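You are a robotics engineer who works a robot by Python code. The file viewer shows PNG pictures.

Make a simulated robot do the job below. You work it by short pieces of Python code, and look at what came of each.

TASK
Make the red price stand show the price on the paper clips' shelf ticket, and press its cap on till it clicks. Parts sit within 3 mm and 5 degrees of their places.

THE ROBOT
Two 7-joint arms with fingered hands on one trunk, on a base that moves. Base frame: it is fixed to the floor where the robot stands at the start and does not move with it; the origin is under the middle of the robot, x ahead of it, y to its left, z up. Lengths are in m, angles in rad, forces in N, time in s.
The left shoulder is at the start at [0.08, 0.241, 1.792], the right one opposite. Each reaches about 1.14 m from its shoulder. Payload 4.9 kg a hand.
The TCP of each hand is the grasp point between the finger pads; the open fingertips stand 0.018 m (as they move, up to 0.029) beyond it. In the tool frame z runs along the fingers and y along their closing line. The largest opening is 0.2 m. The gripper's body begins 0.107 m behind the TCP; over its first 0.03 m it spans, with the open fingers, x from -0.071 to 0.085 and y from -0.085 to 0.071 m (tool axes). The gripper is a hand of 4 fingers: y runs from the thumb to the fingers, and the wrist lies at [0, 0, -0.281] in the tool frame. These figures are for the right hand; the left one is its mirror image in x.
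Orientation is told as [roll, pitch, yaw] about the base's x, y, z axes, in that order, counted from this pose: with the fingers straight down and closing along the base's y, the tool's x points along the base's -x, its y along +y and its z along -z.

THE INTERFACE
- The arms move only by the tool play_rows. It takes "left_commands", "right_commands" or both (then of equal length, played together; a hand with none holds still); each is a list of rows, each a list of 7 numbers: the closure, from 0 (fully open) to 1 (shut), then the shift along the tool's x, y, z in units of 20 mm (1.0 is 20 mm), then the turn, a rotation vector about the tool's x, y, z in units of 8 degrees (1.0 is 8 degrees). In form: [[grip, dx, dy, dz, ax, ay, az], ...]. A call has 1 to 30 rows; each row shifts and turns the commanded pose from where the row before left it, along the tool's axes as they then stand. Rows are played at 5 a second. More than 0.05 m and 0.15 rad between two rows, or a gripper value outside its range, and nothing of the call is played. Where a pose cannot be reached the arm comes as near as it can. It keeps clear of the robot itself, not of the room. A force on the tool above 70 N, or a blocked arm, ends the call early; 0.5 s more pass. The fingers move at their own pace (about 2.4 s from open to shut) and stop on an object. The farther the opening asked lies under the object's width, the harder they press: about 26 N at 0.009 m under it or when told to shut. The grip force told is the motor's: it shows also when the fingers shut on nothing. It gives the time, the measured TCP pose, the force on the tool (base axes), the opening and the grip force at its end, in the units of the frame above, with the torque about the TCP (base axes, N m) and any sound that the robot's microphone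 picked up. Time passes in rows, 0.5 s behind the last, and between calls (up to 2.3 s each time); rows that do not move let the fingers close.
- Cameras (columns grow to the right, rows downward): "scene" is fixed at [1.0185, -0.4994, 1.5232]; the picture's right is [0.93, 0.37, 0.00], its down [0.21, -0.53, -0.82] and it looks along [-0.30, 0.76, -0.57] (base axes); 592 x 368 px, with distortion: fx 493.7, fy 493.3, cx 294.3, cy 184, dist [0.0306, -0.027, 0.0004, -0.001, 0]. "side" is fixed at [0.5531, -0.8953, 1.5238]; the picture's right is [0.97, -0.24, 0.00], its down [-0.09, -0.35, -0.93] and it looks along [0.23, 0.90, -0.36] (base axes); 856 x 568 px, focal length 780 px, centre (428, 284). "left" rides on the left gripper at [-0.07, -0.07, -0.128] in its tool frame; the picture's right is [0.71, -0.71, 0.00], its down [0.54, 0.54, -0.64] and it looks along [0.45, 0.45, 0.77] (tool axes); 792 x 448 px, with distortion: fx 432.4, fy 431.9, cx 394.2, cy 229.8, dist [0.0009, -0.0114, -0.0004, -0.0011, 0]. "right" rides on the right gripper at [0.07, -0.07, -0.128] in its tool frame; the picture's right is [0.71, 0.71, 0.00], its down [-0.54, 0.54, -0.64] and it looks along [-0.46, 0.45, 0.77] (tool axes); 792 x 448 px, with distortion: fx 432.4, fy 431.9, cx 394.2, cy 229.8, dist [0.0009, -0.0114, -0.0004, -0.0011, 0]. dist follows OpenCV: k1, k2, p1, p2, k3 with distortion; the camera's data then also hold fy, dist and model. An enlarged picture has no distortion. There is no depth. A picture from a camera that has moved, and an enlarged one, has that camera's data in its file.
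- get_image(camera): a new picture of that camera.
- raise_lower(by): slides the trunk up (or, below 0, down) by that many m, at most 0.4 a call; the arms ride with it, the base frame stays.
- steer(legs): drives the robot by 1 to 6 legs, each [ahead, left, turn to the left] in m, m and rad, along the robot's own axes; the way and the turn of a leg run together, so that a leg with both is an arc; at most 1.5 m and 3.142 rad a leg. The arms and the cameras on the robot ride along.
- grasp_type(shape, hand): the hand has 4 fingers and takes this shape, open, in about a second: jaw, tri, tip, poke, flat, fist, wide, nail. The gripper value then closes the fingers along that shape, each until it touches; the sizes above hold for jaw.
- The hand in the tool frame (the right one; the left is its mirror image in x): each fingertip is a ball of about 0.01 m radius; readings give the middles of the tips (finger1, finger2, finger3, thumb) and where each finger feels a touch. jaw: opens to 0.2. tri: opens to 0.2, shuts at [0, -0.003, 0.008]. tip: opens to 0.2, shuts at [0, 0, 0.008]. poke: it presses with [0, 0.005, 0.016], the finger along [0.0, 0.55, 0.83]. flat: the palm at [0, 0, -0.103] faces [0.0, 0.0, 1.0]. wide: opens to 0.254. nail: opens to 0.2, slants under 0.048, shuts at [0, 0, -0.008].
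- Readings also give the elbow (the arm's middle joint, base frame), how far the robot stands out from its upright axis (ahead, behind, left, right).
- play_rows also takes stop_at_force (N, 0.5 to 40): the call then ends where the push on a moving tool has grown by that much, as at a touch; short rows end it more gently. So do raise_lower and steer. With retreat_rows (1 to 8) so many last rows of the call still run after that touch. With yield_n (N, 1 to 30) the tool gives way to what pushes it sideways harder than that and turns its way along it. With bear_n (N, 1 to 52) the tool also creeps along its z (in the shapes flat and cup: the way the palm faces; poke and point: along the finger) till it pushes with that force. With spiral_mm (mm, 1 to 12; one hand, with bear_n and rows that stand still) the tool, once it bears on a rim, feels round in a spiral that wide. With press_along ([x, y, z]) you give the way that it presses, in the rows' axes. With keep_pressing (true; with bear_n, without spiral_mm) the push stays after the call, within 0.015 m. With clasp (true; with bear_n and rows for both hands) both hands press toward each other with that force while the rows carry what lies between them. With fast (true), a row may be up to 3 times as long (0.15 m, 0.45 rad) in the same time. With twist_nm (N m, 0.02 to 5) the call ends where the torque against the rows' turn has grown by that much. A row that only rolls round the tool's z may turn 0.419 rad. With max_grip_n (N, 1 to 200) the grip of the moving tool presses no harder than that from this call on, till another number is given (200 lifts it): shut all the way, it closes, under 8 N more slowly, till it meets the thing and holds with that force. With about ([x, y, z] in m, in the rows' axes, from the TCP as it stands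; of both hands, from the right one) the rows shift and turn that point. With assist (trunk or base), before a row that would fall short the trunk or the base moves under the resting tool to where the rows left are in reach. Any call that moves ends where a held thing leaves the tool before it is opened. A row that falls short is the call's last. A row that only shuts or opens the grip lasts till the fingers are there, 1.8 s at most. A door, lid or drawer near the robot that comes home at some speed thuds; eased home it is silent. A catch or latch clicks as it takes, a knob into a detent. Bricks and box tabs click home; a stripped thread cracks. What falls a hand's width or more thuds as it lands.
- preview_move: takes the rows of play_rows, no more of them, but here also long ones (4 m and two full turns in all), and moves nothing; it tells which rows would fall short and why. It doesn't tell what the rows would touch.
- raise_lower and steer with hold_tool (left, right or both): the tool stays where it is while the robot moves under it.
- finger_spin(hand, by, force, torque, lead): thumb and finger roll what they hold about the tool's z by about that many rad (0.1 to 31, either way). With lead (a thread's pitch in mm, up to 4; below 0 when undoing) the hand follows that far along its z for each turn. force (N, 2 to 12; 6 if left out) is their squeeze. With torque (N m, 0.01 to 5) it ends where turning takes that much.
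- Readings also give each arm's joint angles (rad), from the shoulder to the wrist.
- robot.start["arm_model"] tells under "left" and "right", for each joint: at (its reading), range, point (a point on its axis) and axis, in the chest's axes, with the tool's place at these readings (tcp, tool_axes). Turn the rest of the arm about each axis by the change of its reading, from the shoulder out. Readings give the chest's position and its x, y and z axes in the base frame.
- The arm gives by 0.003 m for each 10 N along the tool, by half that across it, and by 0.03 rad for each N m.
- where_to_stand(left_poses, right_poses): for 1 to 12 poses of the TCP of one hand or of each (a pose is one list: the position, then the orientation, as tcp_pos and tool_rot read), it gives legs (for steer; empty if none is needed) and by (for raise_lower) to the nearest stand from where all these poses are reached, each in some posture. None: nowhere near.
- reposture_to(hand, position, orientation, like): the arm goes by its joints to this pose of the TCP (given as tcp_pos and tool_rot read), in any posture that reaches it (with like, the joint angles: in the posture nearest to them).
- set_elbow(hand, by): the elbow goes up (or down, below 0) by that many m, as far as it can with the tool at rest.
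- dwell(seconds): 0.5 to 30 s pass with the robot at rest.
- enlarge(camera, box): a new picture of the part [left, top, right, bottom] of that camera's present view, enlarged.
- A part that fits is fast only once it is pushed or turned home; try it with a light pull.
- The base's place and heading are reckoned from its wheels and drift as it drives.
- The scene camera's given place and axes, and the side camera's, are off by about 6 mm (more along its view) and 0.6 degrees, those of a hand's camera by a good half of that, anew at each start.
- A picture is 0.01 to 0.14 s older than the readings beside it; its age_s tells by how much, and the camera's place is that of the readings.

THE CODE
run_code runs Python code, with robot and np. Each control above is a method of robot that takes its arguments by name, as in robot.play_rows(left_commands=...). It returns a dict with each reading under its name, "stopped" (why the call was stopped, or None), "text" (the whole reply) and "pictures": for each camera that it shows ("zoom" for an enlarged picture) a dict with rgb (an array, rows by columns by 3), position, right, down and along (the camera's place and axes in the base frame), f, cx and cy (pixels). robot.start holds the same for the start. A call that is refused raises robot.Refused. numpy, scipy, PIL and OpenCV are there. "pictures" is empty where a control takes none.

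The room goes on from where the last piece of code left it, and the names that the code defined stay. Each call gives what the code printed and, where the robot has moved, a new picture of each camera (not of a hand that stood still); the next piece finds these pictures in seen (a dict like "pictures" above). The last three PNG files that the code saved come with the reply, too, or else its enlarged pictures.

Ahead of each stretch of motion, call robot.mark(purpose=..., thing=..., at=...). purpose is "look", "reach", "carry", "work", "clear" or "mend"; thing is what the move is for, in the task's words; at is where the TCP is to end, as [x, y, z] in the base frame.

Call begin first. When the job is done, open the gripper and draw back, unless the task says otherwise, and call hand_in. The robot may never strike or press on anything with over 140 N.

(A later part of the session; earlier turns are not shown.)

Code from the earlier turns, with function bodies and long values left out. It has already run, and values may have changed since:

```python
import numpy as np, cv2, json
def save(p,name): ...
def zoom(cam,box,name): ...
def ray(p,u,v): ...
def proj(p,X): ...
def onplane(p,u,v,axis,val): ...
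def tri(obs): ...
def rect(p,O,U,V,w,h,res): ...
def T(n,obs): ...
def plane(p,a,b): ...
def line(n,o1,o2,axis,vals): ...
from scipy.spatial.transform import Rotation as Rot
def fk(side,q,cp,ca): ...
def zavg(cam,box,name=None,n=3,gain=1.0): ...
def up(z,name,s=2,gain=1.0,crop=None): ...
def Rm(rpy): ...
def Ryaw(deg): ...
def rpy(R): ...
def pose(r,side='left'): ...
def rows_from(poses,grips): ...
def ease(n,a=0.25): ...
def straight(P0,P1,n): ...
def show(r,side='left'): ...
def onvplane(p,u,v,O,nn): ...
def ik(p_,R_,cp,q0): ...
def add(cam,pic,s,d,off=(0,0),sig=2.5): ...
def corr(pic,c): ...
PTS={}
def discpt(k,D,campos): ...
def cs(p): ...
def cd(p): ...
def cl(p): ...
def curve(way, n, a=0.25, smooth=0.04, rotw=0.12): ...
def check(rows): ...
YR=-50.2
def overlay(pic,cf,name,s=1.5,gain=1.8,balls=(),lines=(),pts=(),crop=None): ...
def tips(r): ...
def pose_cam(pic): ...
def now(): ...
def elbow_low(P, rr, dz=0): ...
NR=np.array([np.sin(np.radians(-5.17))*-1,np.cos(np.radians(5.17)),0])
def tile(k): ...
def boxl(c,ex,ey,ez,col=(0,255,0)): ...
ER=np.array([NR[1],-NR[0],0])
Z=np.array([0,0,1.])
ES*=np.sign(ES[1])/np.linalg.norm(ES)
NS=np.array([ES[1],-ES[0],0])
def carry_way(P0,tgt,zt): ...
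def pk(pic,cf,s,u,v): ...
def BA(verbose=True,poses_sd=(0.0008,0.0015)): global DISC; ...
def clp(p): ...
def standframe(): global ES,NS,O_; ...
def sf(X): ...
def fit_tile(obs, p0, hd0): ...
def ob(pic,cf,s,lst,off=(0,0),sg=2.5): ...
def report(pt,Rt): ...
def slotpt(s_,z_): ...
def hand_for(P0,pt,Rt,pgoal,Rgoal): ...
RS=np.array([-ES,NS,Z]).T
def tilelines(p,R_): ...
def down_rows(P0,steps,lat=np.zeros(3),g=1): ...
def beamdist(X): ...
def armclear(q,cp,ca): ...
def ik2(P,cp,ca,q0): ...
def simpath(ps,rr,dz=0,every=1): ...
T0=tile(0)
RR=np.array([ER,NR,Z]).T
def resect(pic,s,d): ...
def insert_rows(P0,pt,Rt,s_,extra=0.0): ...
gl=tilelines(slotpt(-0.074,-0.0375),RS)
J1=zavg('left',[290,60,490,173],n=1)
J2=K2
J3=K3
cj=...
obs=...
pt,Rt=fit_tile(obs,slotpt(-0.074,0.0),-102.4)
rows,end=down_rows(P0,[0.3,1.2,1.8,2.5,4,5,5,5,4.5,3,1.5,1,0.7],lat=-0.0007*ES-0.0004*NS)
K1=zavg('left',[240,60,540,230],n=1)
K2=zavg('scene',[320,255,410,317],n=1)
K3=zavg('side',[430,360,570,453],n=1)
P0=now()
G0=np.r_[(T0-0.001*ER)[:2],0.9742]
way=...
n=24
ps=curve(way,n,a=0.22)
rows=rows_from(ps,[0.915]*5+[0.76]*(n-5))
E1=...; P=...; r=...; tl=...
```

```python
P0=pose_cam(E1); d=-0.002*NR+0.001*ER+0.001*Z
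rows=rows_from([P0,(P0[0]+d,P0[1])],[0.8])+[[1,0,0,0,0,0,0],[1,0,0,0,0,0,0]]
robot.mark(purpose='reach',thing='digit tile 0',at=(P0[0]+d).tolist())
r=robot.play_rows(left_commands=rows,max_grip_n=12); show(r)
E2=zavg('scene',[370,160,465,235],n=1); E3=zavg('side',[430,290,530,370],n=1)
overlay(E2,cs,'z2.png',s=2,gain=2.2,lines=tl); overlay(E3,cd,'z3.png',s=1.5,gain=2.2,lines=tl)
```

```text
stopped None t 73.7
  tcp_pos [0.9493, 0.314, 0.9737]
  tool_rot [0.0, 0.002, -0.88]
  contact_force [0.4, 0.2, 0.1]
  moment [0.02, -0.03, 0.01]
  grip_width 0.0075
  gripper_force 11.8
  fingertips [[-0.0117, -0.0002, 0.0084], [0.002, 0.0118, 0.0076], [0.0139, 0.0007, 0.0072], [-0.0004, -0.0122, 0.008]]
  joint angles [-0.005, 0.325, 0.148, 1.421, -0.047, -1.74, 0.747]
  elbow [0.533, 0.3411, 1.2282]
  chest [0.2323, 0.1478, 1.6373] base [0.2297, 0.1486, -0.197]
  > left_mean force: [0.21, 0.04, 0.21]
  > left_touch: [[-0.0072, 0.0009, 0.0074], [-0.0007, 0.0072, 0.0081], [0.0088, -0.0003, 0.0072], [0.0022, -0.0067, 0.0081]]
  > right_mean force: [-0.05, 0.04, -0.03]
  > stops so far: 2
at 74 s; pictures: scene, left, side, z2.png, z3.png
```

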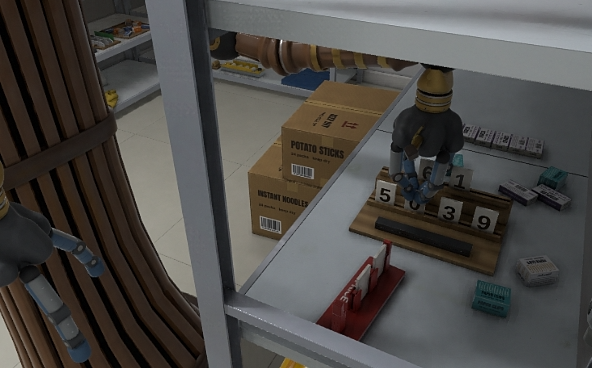

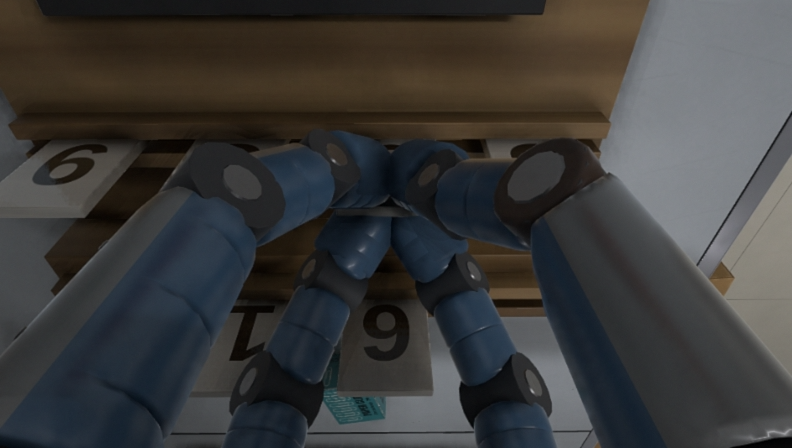

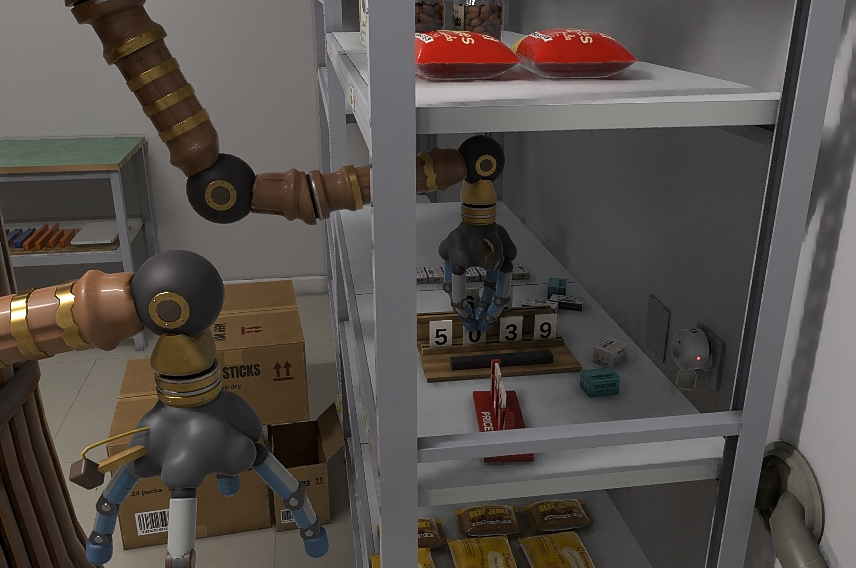

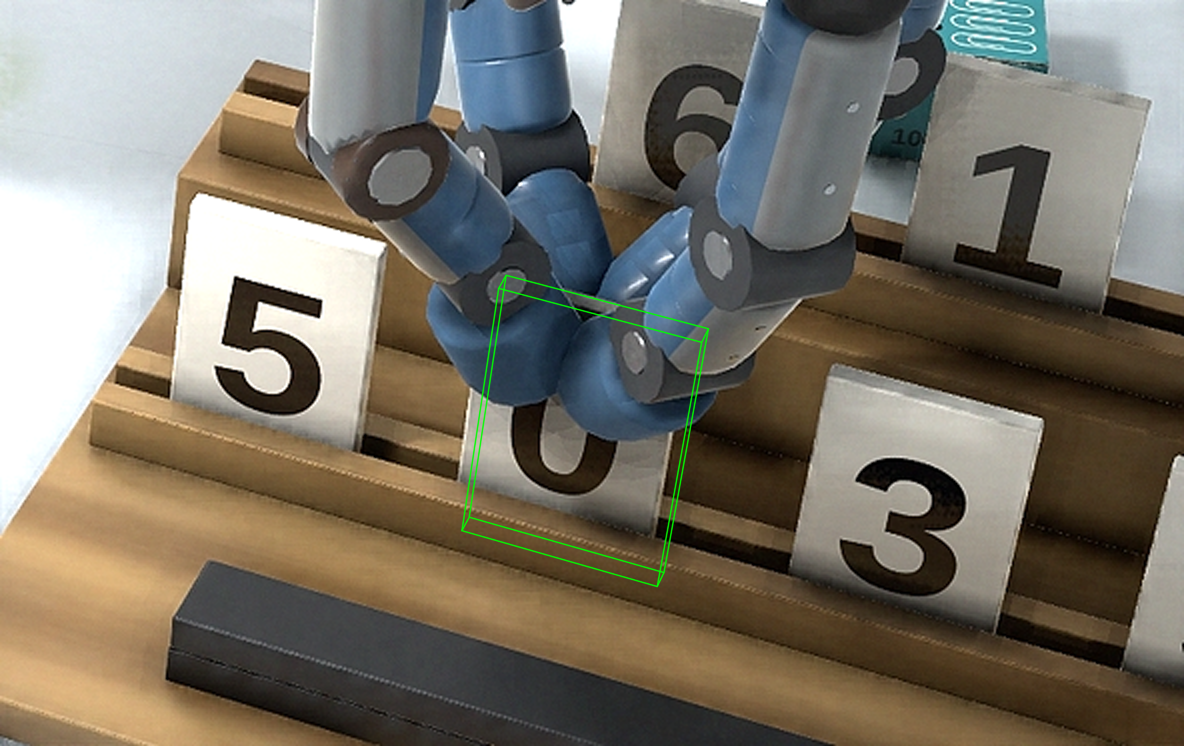

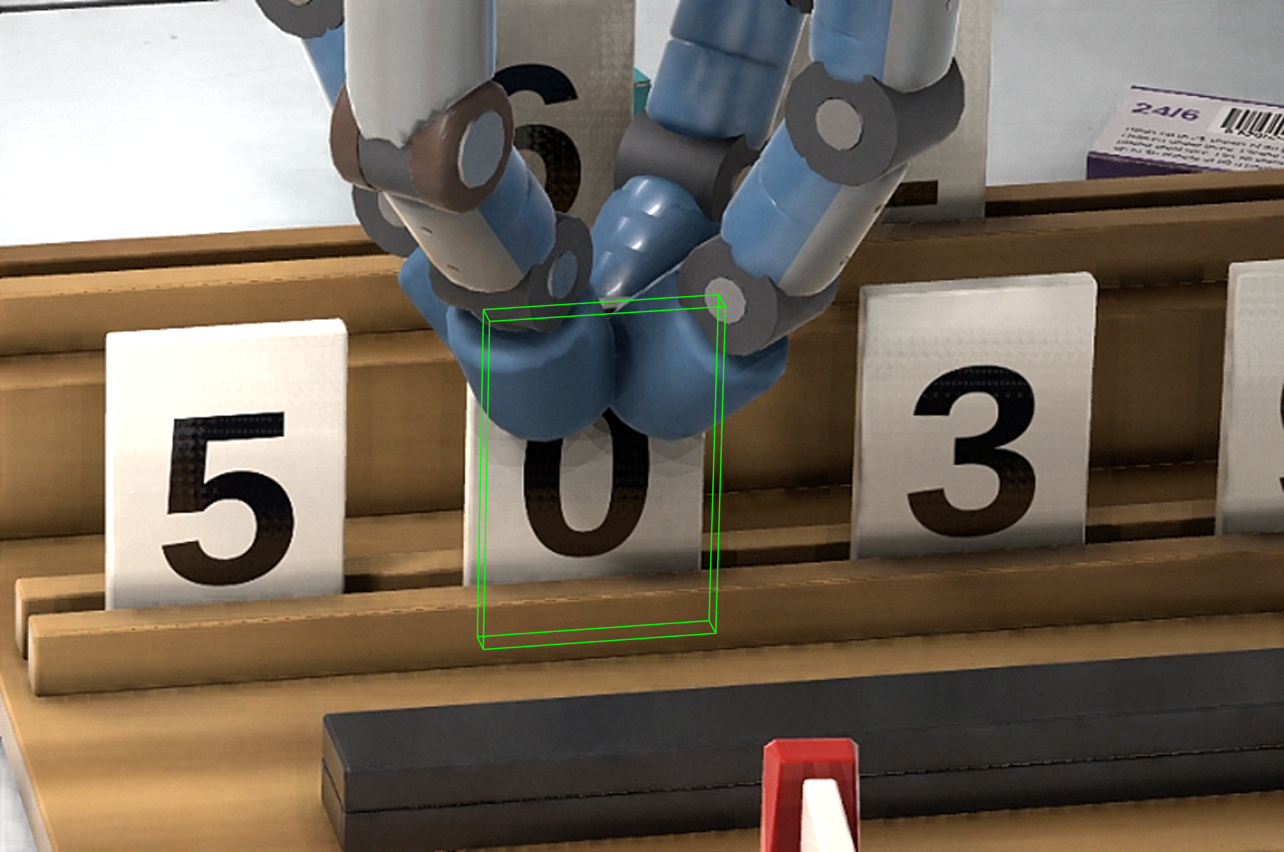

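```python
P0=now()
ptg=T0-0.06*Z-0.0026*ER+0.001*Z
ptg[:2]=P0[0][:2]-0.0013*ER[:2]+0.0006*NR[:2]
Rtg=Rot.from_euler('z',-6.5,degrees=True).as_matrix()
P1=hand_for(P0,ptg,Rtg,slotpt(-0.124,0.012),RS); print(P1[0],np.degrees(rpy(P1[1])))
way=[P0,(P0[0]+[0,0,0.02],P0[1]),(P0[0]+[0.001,-0.015,0.042],Ryaw(-56)),(np.array([0.958,0.17,1.036]),Ryaw(-103)),(np.array([0.935,0.045,1.04]),Ryaw(-141)),(np.r_[P1[0][:2]+[0.002,0.0],1.038],P1[1]),P1]
n=26; ps=curve(way,n,a=0.22); rows=rows_from(ps,[1]*n); print(check(rows)); simpath(ps,r,every=2)
if check(rows)[1]<0.15:
    robot.mark(purpose='carry',thing='digit tile 0',at=P1[0].tolist())
    r=robot.play_rows(left_commands=rows); show(r)
    J1=zavg('left',[290,55,490,168],n=1); J2=zavg('scene',[305,262,395,322],n=1); J3=zavg('side',[435,355,575,448],n=1)
    P=pose_cam(J1); print('err',P[0]-P1[0],np.degrees(rpy(P[1])-rpy(P1[1])))
    up(J1,'z1.png',1.75,2.0); up(J2,'z2.png',2,2.0); up(J3,'z3.png',2,1.8,crop=[200,0,650,568])
    print({k:np.round(proj(cl(J1),PTS[k])[0]*1.75).tolist() for k in ['p3FFt','p3FNt','p3BFt','p4FFt','p4Fo','Et']})
```

```text
[0.8989 0.0126 1.0238] [  -0.0546    0.0789 -146.2663]
(np.float64(0.020424219215065445), np.float64(0.11262580527703306))
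[0.9482 0.3155 0.9738] q6 -1.73 q3 0.15 q7 0.74 forearm/elbow to beam (np.float64(0.118), np.float64(0.233))
[0.9482 0.3155 0.9817] q6 -1.75 q3 0.15 q7 0.74 forearm/elbow to beam (np.float64(0.114), np.float64(0.233))
[0.9484 0.3131 1.0025] q6 -1.8 q3 0.14 q7 0.73 forearm/elbow to beam (np.float64(0.101), np.float64(0.23))
[0.95   0.2898 1.0198] q6 -1.84 q3 0.11 q7 0.62 forearm/elbow to beam (np.float64(0.091), np.float64(0.224))
[0.9528 0.2588 1.0273] q6 -1.84 q3 0.06 q7 0.48 forearm/elbow to beam (np.float64(0.087), np.float64(0.216))
[0.9557 0.2239 1.0321] q6 -1.84 q3 0.01 q7 0.33 forearm/elbow to beam (np.float64(0.084), np.float64(0.205))
[0.9577 0.188  1.035 ] q6 -1.84 q3 -0.04 q7 0.18 forearm/elbow to beam (np.float64(0.082), np.float64(0.194))
[0.9575 0.1531 1.0369] q6 -1.83 q3 -0.09 q7 0.05 forearm/elbow to beam (np.float64(0.08), np.float64(0.183))
[0.9537 0.1168 1.0384] q6 -1.82 q3 -0.14 q7 -0.09 forearm/elbow to beam (np.float64(0.078), np.float64(0.174))
[0.9463 0.0808 1.0395] q6 -1.8 q3 -0.18 q7 -0.22 forearm/elbow to beam (np.float64(0.075), np.float64(0.166))
[0.936  0.0475 1.04  ] q6 -1.8 q3 -0.22 q7 -0.3 forearm/elbow to beam (np.float64(0.072), np.float64(0.161))
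[0.9093 0.0177 1.0391] q6 -1.8 q3 -0.25 q7 -0.32 forearm/elbow to beam (np.float64(0.07), np.float64(0.171))
[0.8996 0.0126 1.0331] q6 -1.8 q3 -0.26 q7 -0.32 forearm/elbow to beam (np.float64(0.073), np.float64(0.178))
[0.8989 0.0126 1.0238] q6 -1.78 q3 -0.26 q7 -0.32 forearm/elbow to beam (np.float64(0.078), np.float64(0.18))
stopped None t 80.1
  tcp_pos [0.9015, 0.0097, 1.0238]
  tool_rot [-0.002, 0.003, -2.548]
  contact_force [0.4, -0.3, -0.4]
  moment [0.02, 0.01, -0.01]
  grip_width 0.0063
  gripper_force 11.9
  fingertips [[-0.0117, -0.0002, 0.0084], [0.0005, 0.0124, 0.0073], [0.0139, 0.0007, 0.0072], [-0.0004, -0.0122, 0.008]]
  joint angles [-0.218, 0.476, -0.255, 1.321, 0.115, -1.78, -0.311]
  elbow [0.5698, 0.2654, 1.2587]
  chest [0.2321, 0.1474, 1.638] base [0.2297, 0.1486, -0.197]
  > left_touch: [[-0.007, 0.0028, 0.0075], [-0.0013, 0.0068, 0.0075], [0.009, -0.0028, 0.0068], [0.0032, -0.0066, 0.0075]]
  > stops so far: 2
err [ 0.0021 -0.0024 -0.0001] [0.1358 0.1893 0.2962]
{'p3FFt': [1234.0, 341.0], 'p3FNt': [970.0, 336.0], 'p3BFt': [1207.0, 526.0], 'p4FFt': [500.0, 324.0], 'p4Fo': [261.0, 323.0], 'Et': [1232.0, 30.0]}
at 80 s; pictures: scene, left, side, z1.png, z2.png, z3.png
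```

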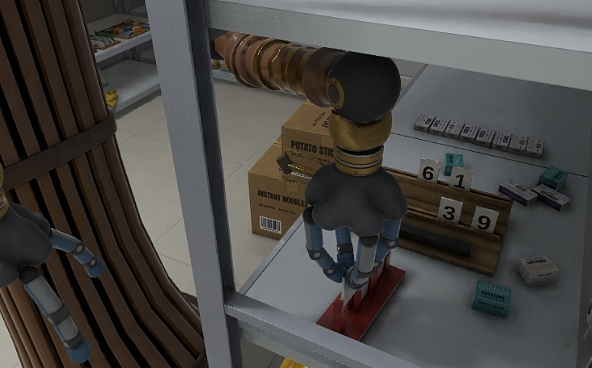

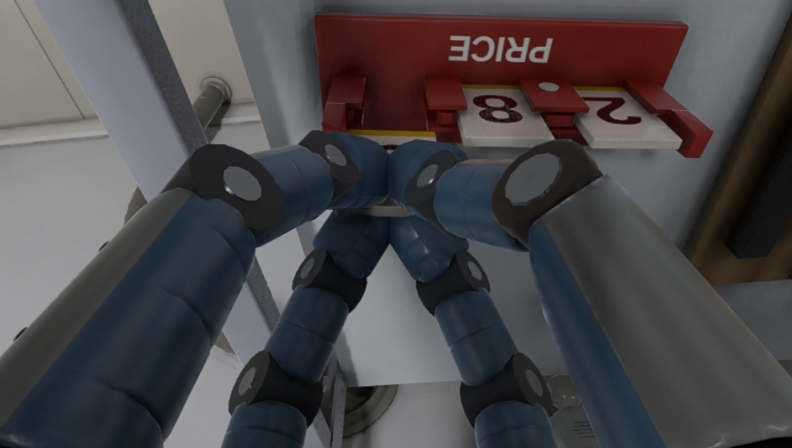

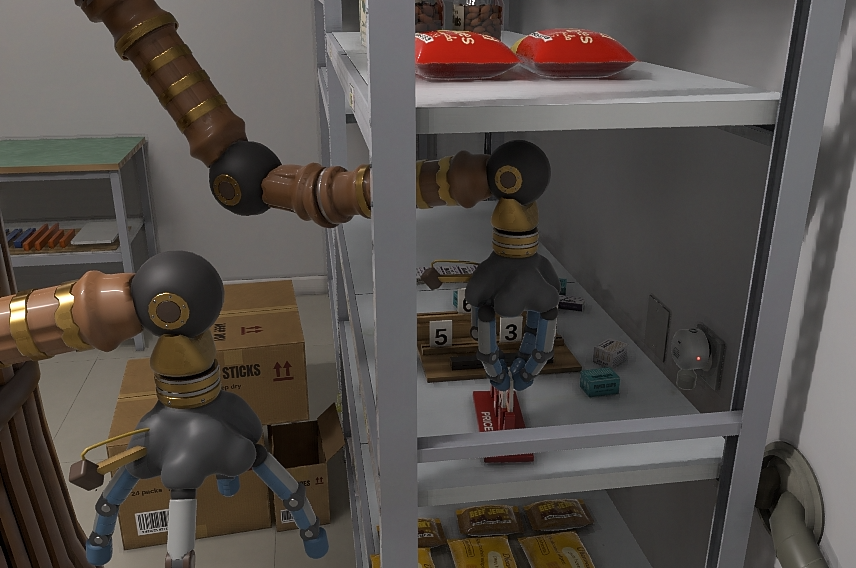

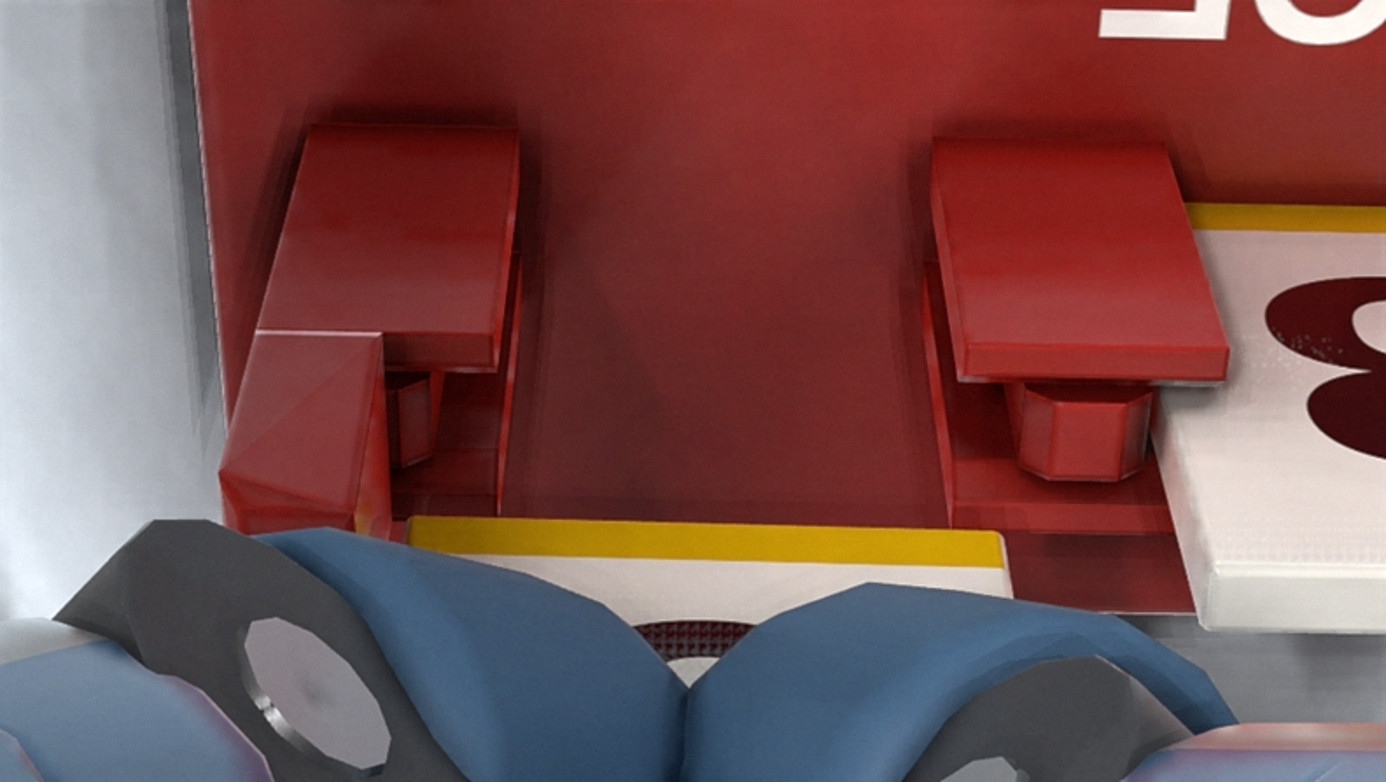

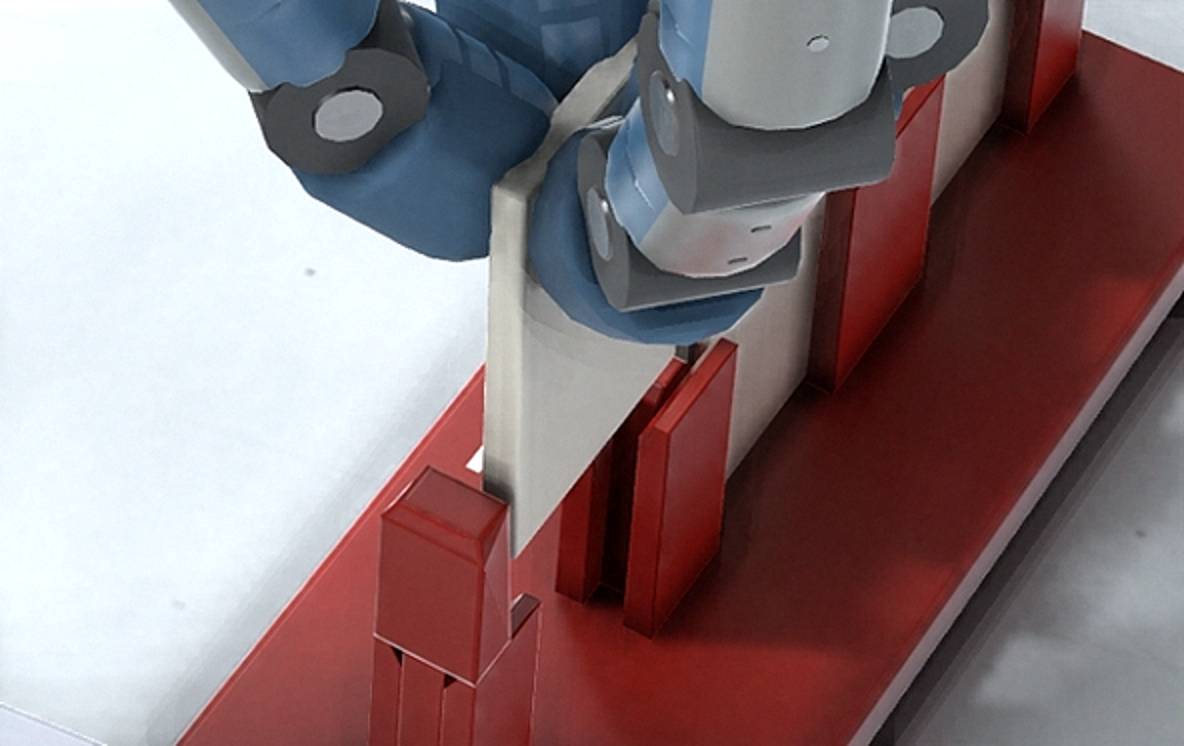

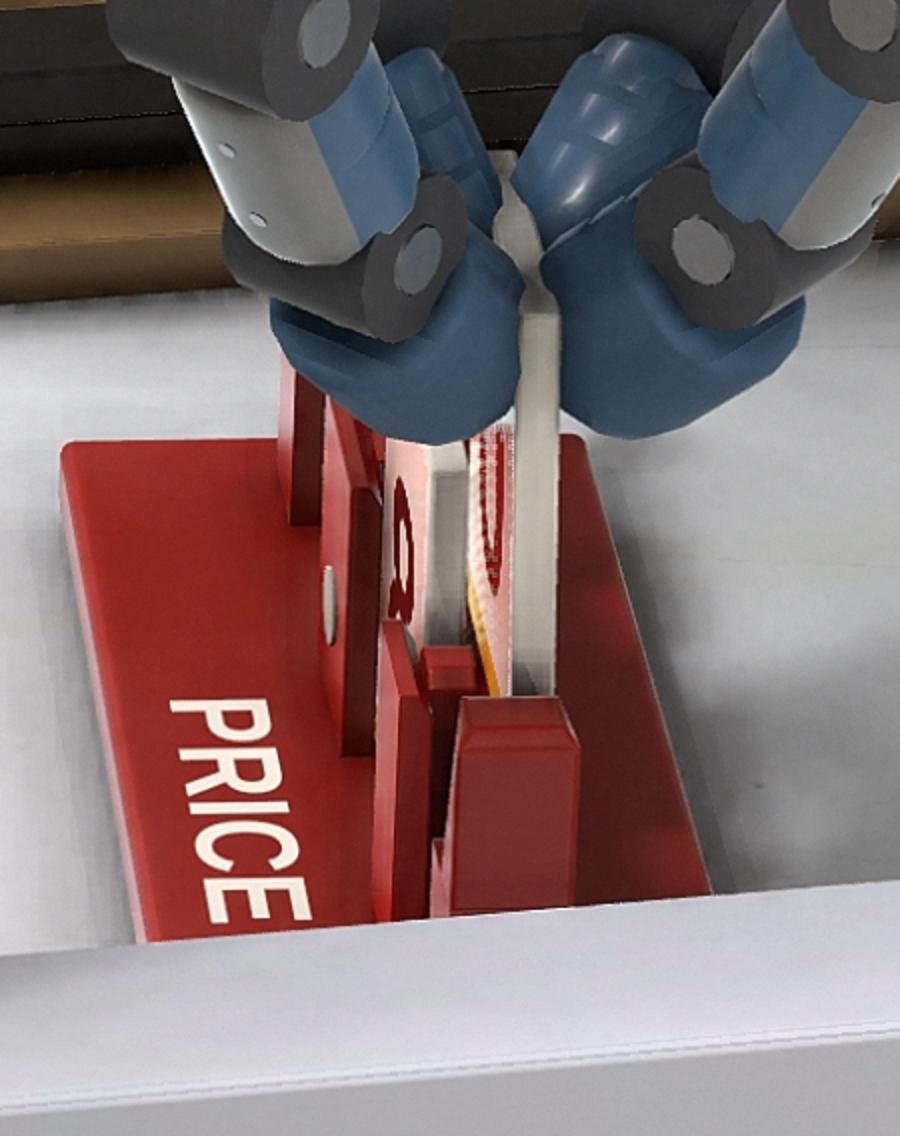

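```python
cj=resect(J1,1.75,{'p3FFt':(1229,348),'p3FNt':(966,344),'p4FFt':(494,333),'p4Fo':(256,330),'Et':(1228,40)})
obs=ob(J1,cj,1.75,[(412,517,(19.5,-2.5,.5)),(1000,532,(-19.5,-2.5,.5)),(1003,568,(-19.5,-2.5,6))])+\
    ob(J2,cs,2,[(515,559,(19.8,2.3,.1)),(492,184,(19.8,-2.4,59.8)),(526,197,(19.8,2.4,59.8))])+\
    ob(J3,cd,2,[(468,600,(-19.8,-2.5,.2)),(561,314,(20,2.4,59.7)),(521,314,(20,-2.4,59.7))],off=(200,0))
pt,Rt=fit_tile(obs,slotpt(-0.124,0.012),-102.4); report(pt,Rt)
P0=pose_cam(J1)
P1=hand_for(P0,pt,Rt,slotpt(-0.124,0.0025),RS); print(P1[0]-P0[0],np.degrees(rpy(P1[1])))
o_=overlay(J2,cs,'z2.png',s=2,gain=2,lines=tilelines(pt,Rt)); overlay(J3,cd,'z3.png',s=2,gain=1.8,lines=tilelines(pt,Rt),crop=[400,0,1300,1136]);
```

```text
resect [ 0.0003 -0.0004 -0.      0.0007  0.0003 -0.0002] [ 0.1  0.6 -0.4  0.1  0.4 -0.2  0.2  0.2 -0.2 -0.9]
res [ 0.1 -0.2 -0.5 -0.4  0.6  0.5  0.1  1.3 -0.6  0.1  0.6  1.4 -0.3 -0.3
  0.2 -1.3 -1.  -0.6]
foot [-125.5   10.4   11. ] top [-126.1    8.8   71. ] rot about (-ES,NS,Z) deg [ 1.5248  0.6208 -0.0136]
[-0.0016  0.0025 -0.0085] [  -0.5956   -1.2326 -145.9507]
at 80 s; pictures: z2.png, z3.png
```

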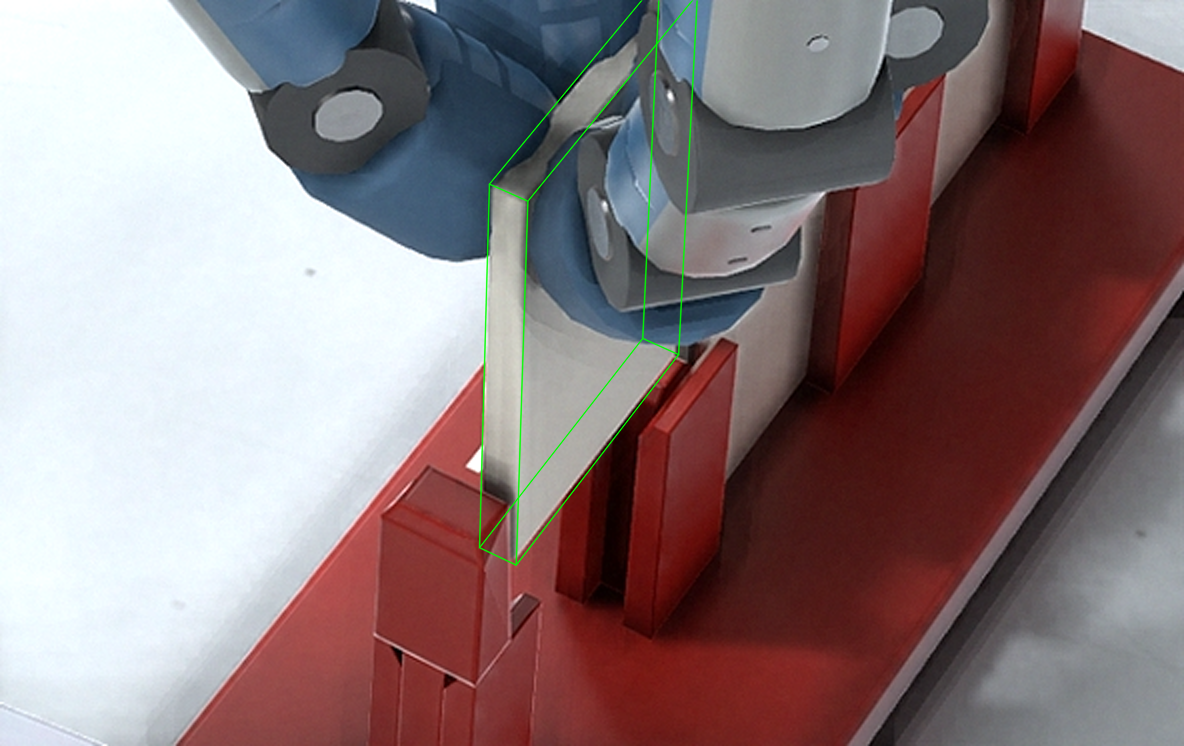

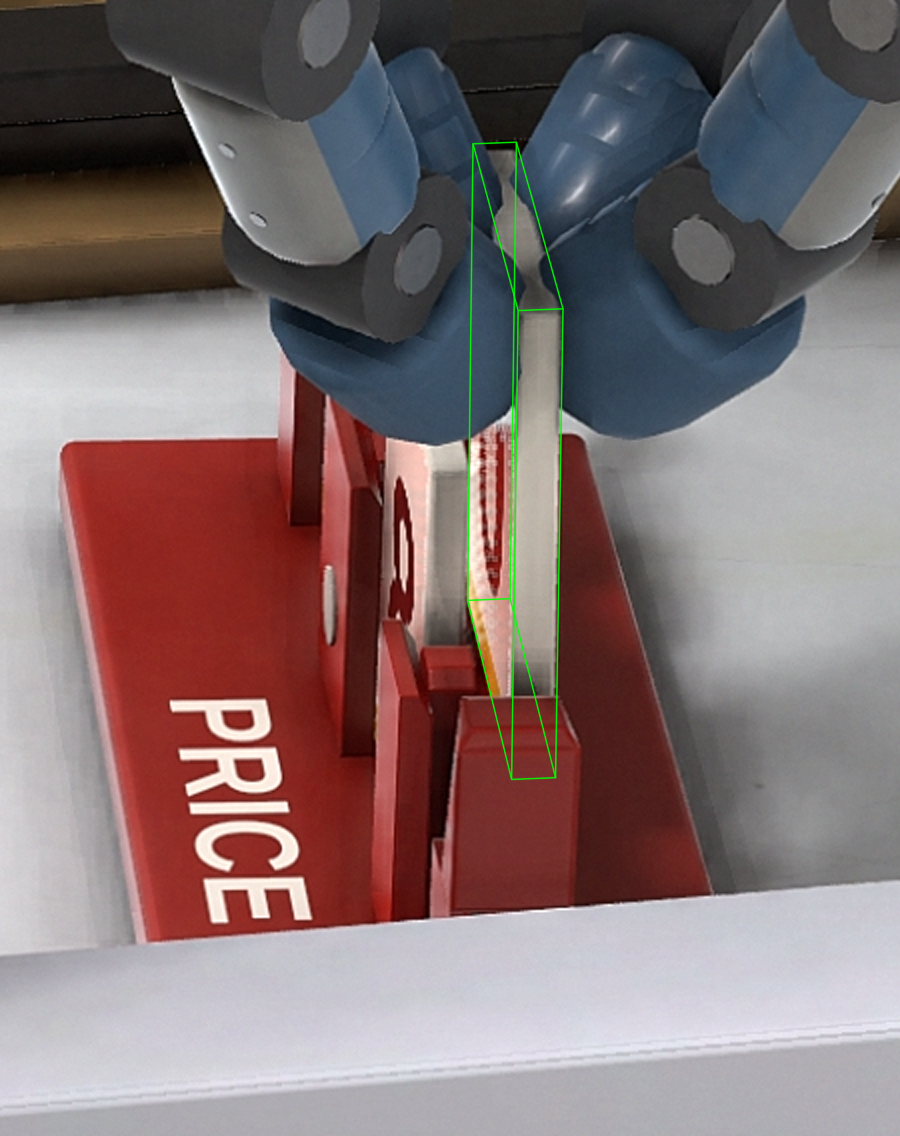

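```python
n=4; rows=rows_from(straight(P0,P1,n),[1]*n)
robot.mark(purpose='carry',thing='digit tile 0',at=P1[0].tolist())
r=robot.play_rows(left_commands=rows); show(r)
J1=zavg('left',[290,55,490,168],n=1); J2=zavg('scene',[305,262,395,322],n=1); J3=zavg('side',[435,355,575,448],n=1)
P=pose_cam(J1); print('err',P[0]-P1[0],np.degrees(rpy(P[1])-rpy(P1[1])))
up(J1,'z1.png',1.75,2.0)
gl=tilelines(slotpt(-0.124,0.0025),RS)
overlay(J2,cs,'z2.png',s=2,gain=2,lines=gl); overlay(J3,cd,'z3.png',s=2,gain=1.8,lines=gl,crop=[400,0,1300,1136]);
print({k:np.round(proj(cl(J1),PTS[k])[0]*1.75).tolist() for k in ['p3FFt','p3FNt','p3BFt','p4FFt','p4Fo','Et']})
```

```text
stopped None t 81.3
  tcp_pos [0.8999, 0.0111, 1.0141]
  tool_rot [-0.01, -0.021, -2.547]
  contact_force [0.7, -1.3, 0.1]
  moment [0.0, -0.02, -0.03]
  grip_width 0.0064
  gripper_force 12.1
  fingertips [[-0.0117, -0.0002, 0.0084], [0.0005, 0.0124, 0.0073], [0.0139, 0.0007, 0.0072], [-0.0004, -0.0122, 0.008]]
  joint angles [-0.216, 0.483, -0.246, 1.29, 0.133, -1.773, -0.319]
  elbow [0.5722, 0.2608, 1.2582]
  chest [0.2321, 0.1475, 1.638] base [0.2297, 0.1486, -0.197]
  > left_touch: [[-0.0068, 0.0035, 0.0079], [-0.002, 0.007, 0.0082], [0.009, -0.0026, 0.0063], [0.0034, -0.0067, 0.0078]]
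  > stops so far: 2
err [ 0.0002 -0.0007 -0.0018] [-0.0702  0.0543 -0.134 ]
{'p3FFt': [1235.0, 454.0], 'p3FNt': [963.0, 448.0], 'p3BFt': [1208.0, 642.0], 'p4FFt': [479.0, 435.0], 'p4Fo': [234.0, 433.0], 'Et': [1235.0, 135.0]}
at 81 s; pictures: scene, left, side, z1.png, z2.png, z3.png
```

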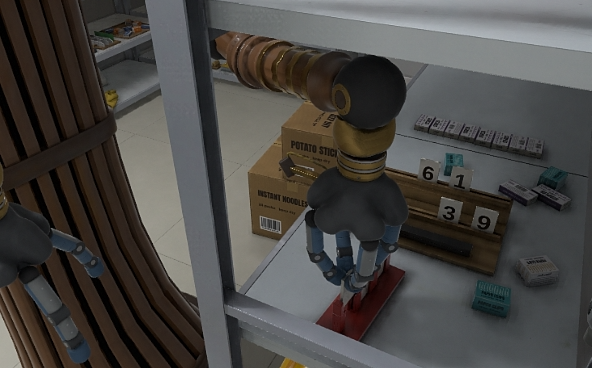

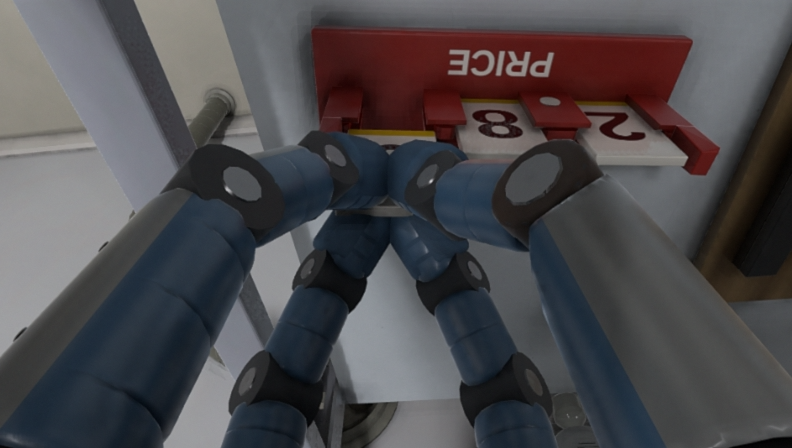

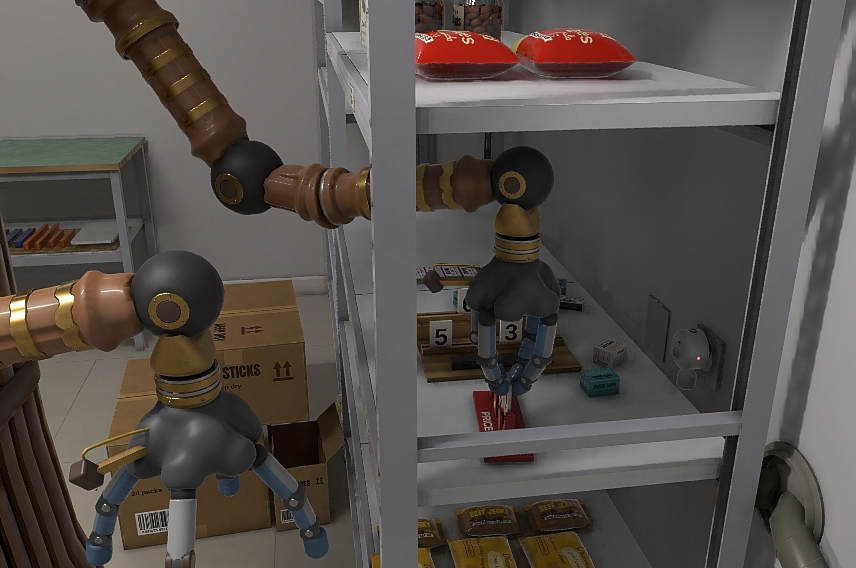

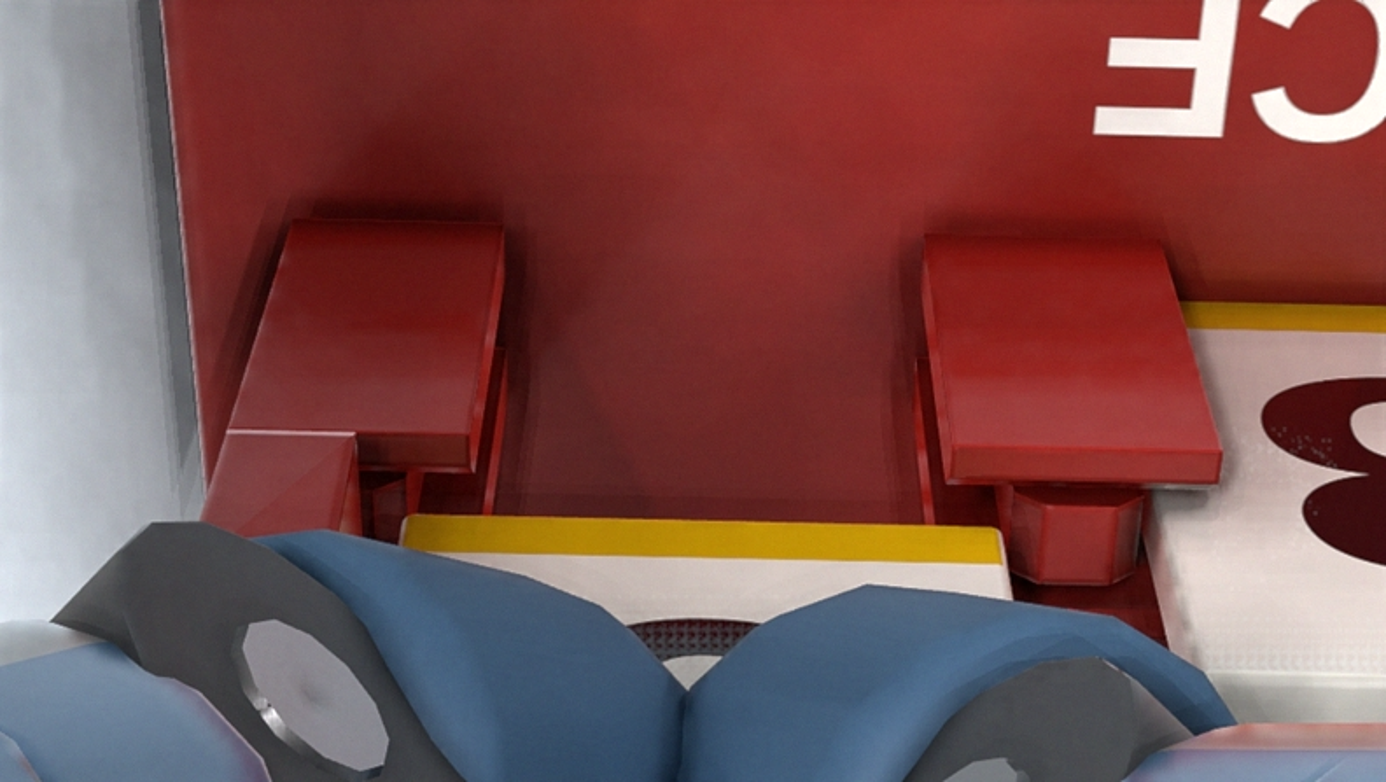

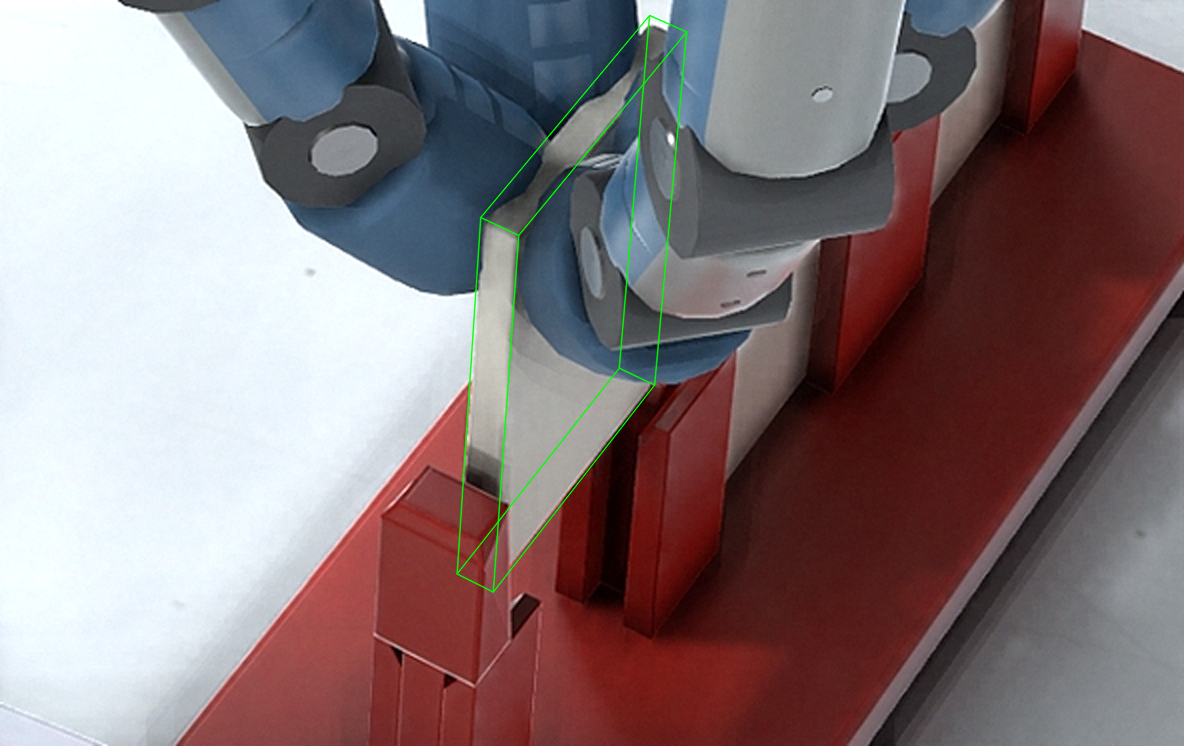

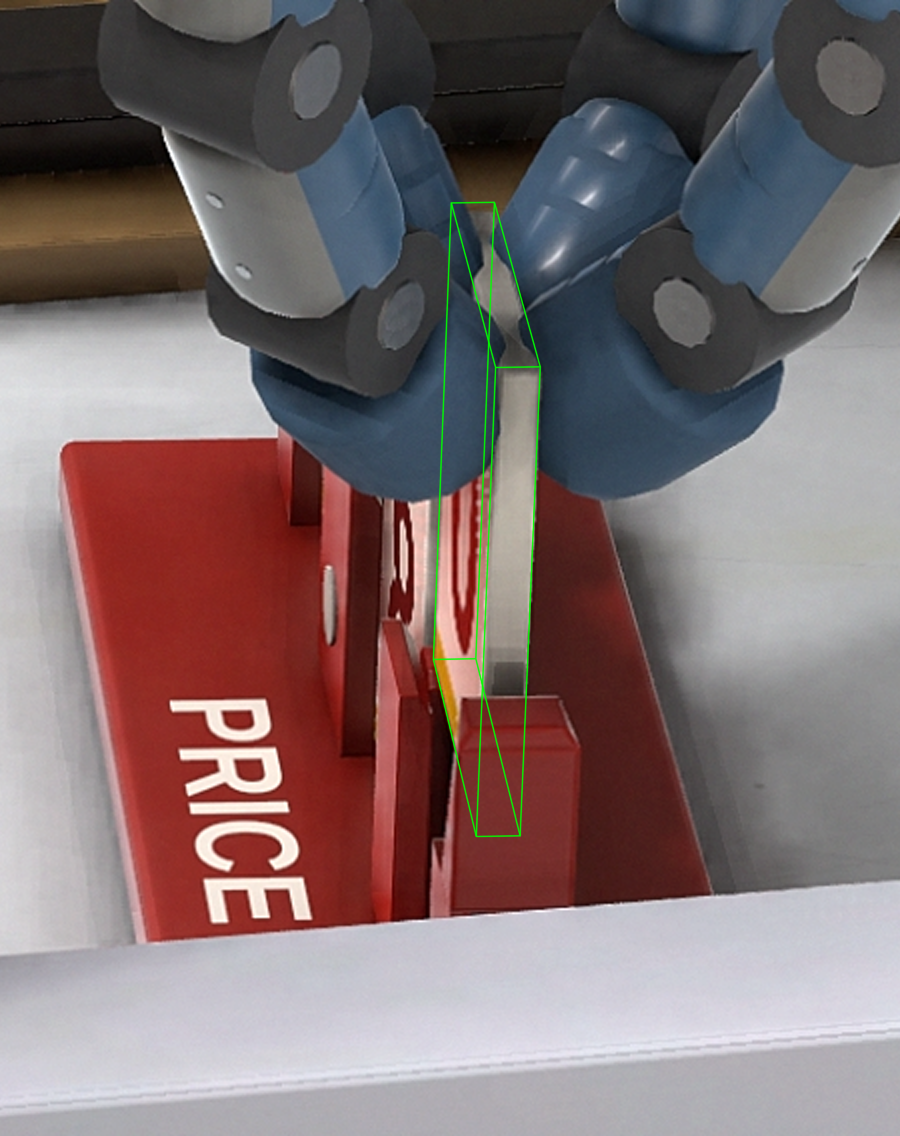

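```python
P0=pose_cam(J1)
rows,end=down_rows(P0,[1,1.6,1.8,2.2,4,5,5,5,5,4,2.5,1.3,0.9,0.6],lat=0.0004*ES-0.0002*NS)
robot.mark(purpose='carry',thing='digit tile 0',at=end.tolist())
r=robot.play_rows(left_commands=rows,stop_at_force=5); show(r)
K1=zavg('left',[240,60,540,230],n=1); K2=zavg('scene',[305,272,395,332],n=1); K3=zavg('side',[435,365,575,458],n=1)
P=pose_cam(K1); print('err',P[0]-end,P[0])
gl=tilelines(slotpt(-0.124,-0.0375),RS)
overlay(K2,cs,'z2.png',s=2,gain=2,lines=gl); overlay(K3,cd,'z3.png',s=2,gain=1.8,lines=gl,crop=[400,0,1300,1136]);
```

```text
stopped None t 84.6
  tcp_pos [0.8993, 0.012, 0.9753]
  tool_rot [-0.009, -0.019, -2.547]
  contact_force [2.9, -0.9, 1.6]
  moment [-0.01, -0.1, 0.03]
  grip_width 0.0069
  gripper_force 11.9
  fingertips [[-0.0117, -0.0002, 0.0084], [0.0005, 0.0124, 0.0073], [0.0139, 0.0007, 0.0072], [-0.0004, -0.0122, 0.008]]
  joint angles [-0.22, 0.473, -0.25, 1.213, 0.129, -1.684, -0.323]
  elbow [0.5709, 0.26, 1.2558]
  chest [0.2323, 0.1475, 1.638] base [0.2297, 0.1486, -0.197]
  > left_touch: [[-0.0066, 0.0025, 0.0087], [-0.0016, 0.0068, 0.0094], [0.0085, -0.0027, 0.0079], [0.0032, -0.0067, 0.007]]
  > stops so far: 2
err [-0.0001 -0.0001  0.0038] [0.8994 0.0123 0.9772]
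at 85 s; pictures: scene, left, side, z2.png, z3.png
```

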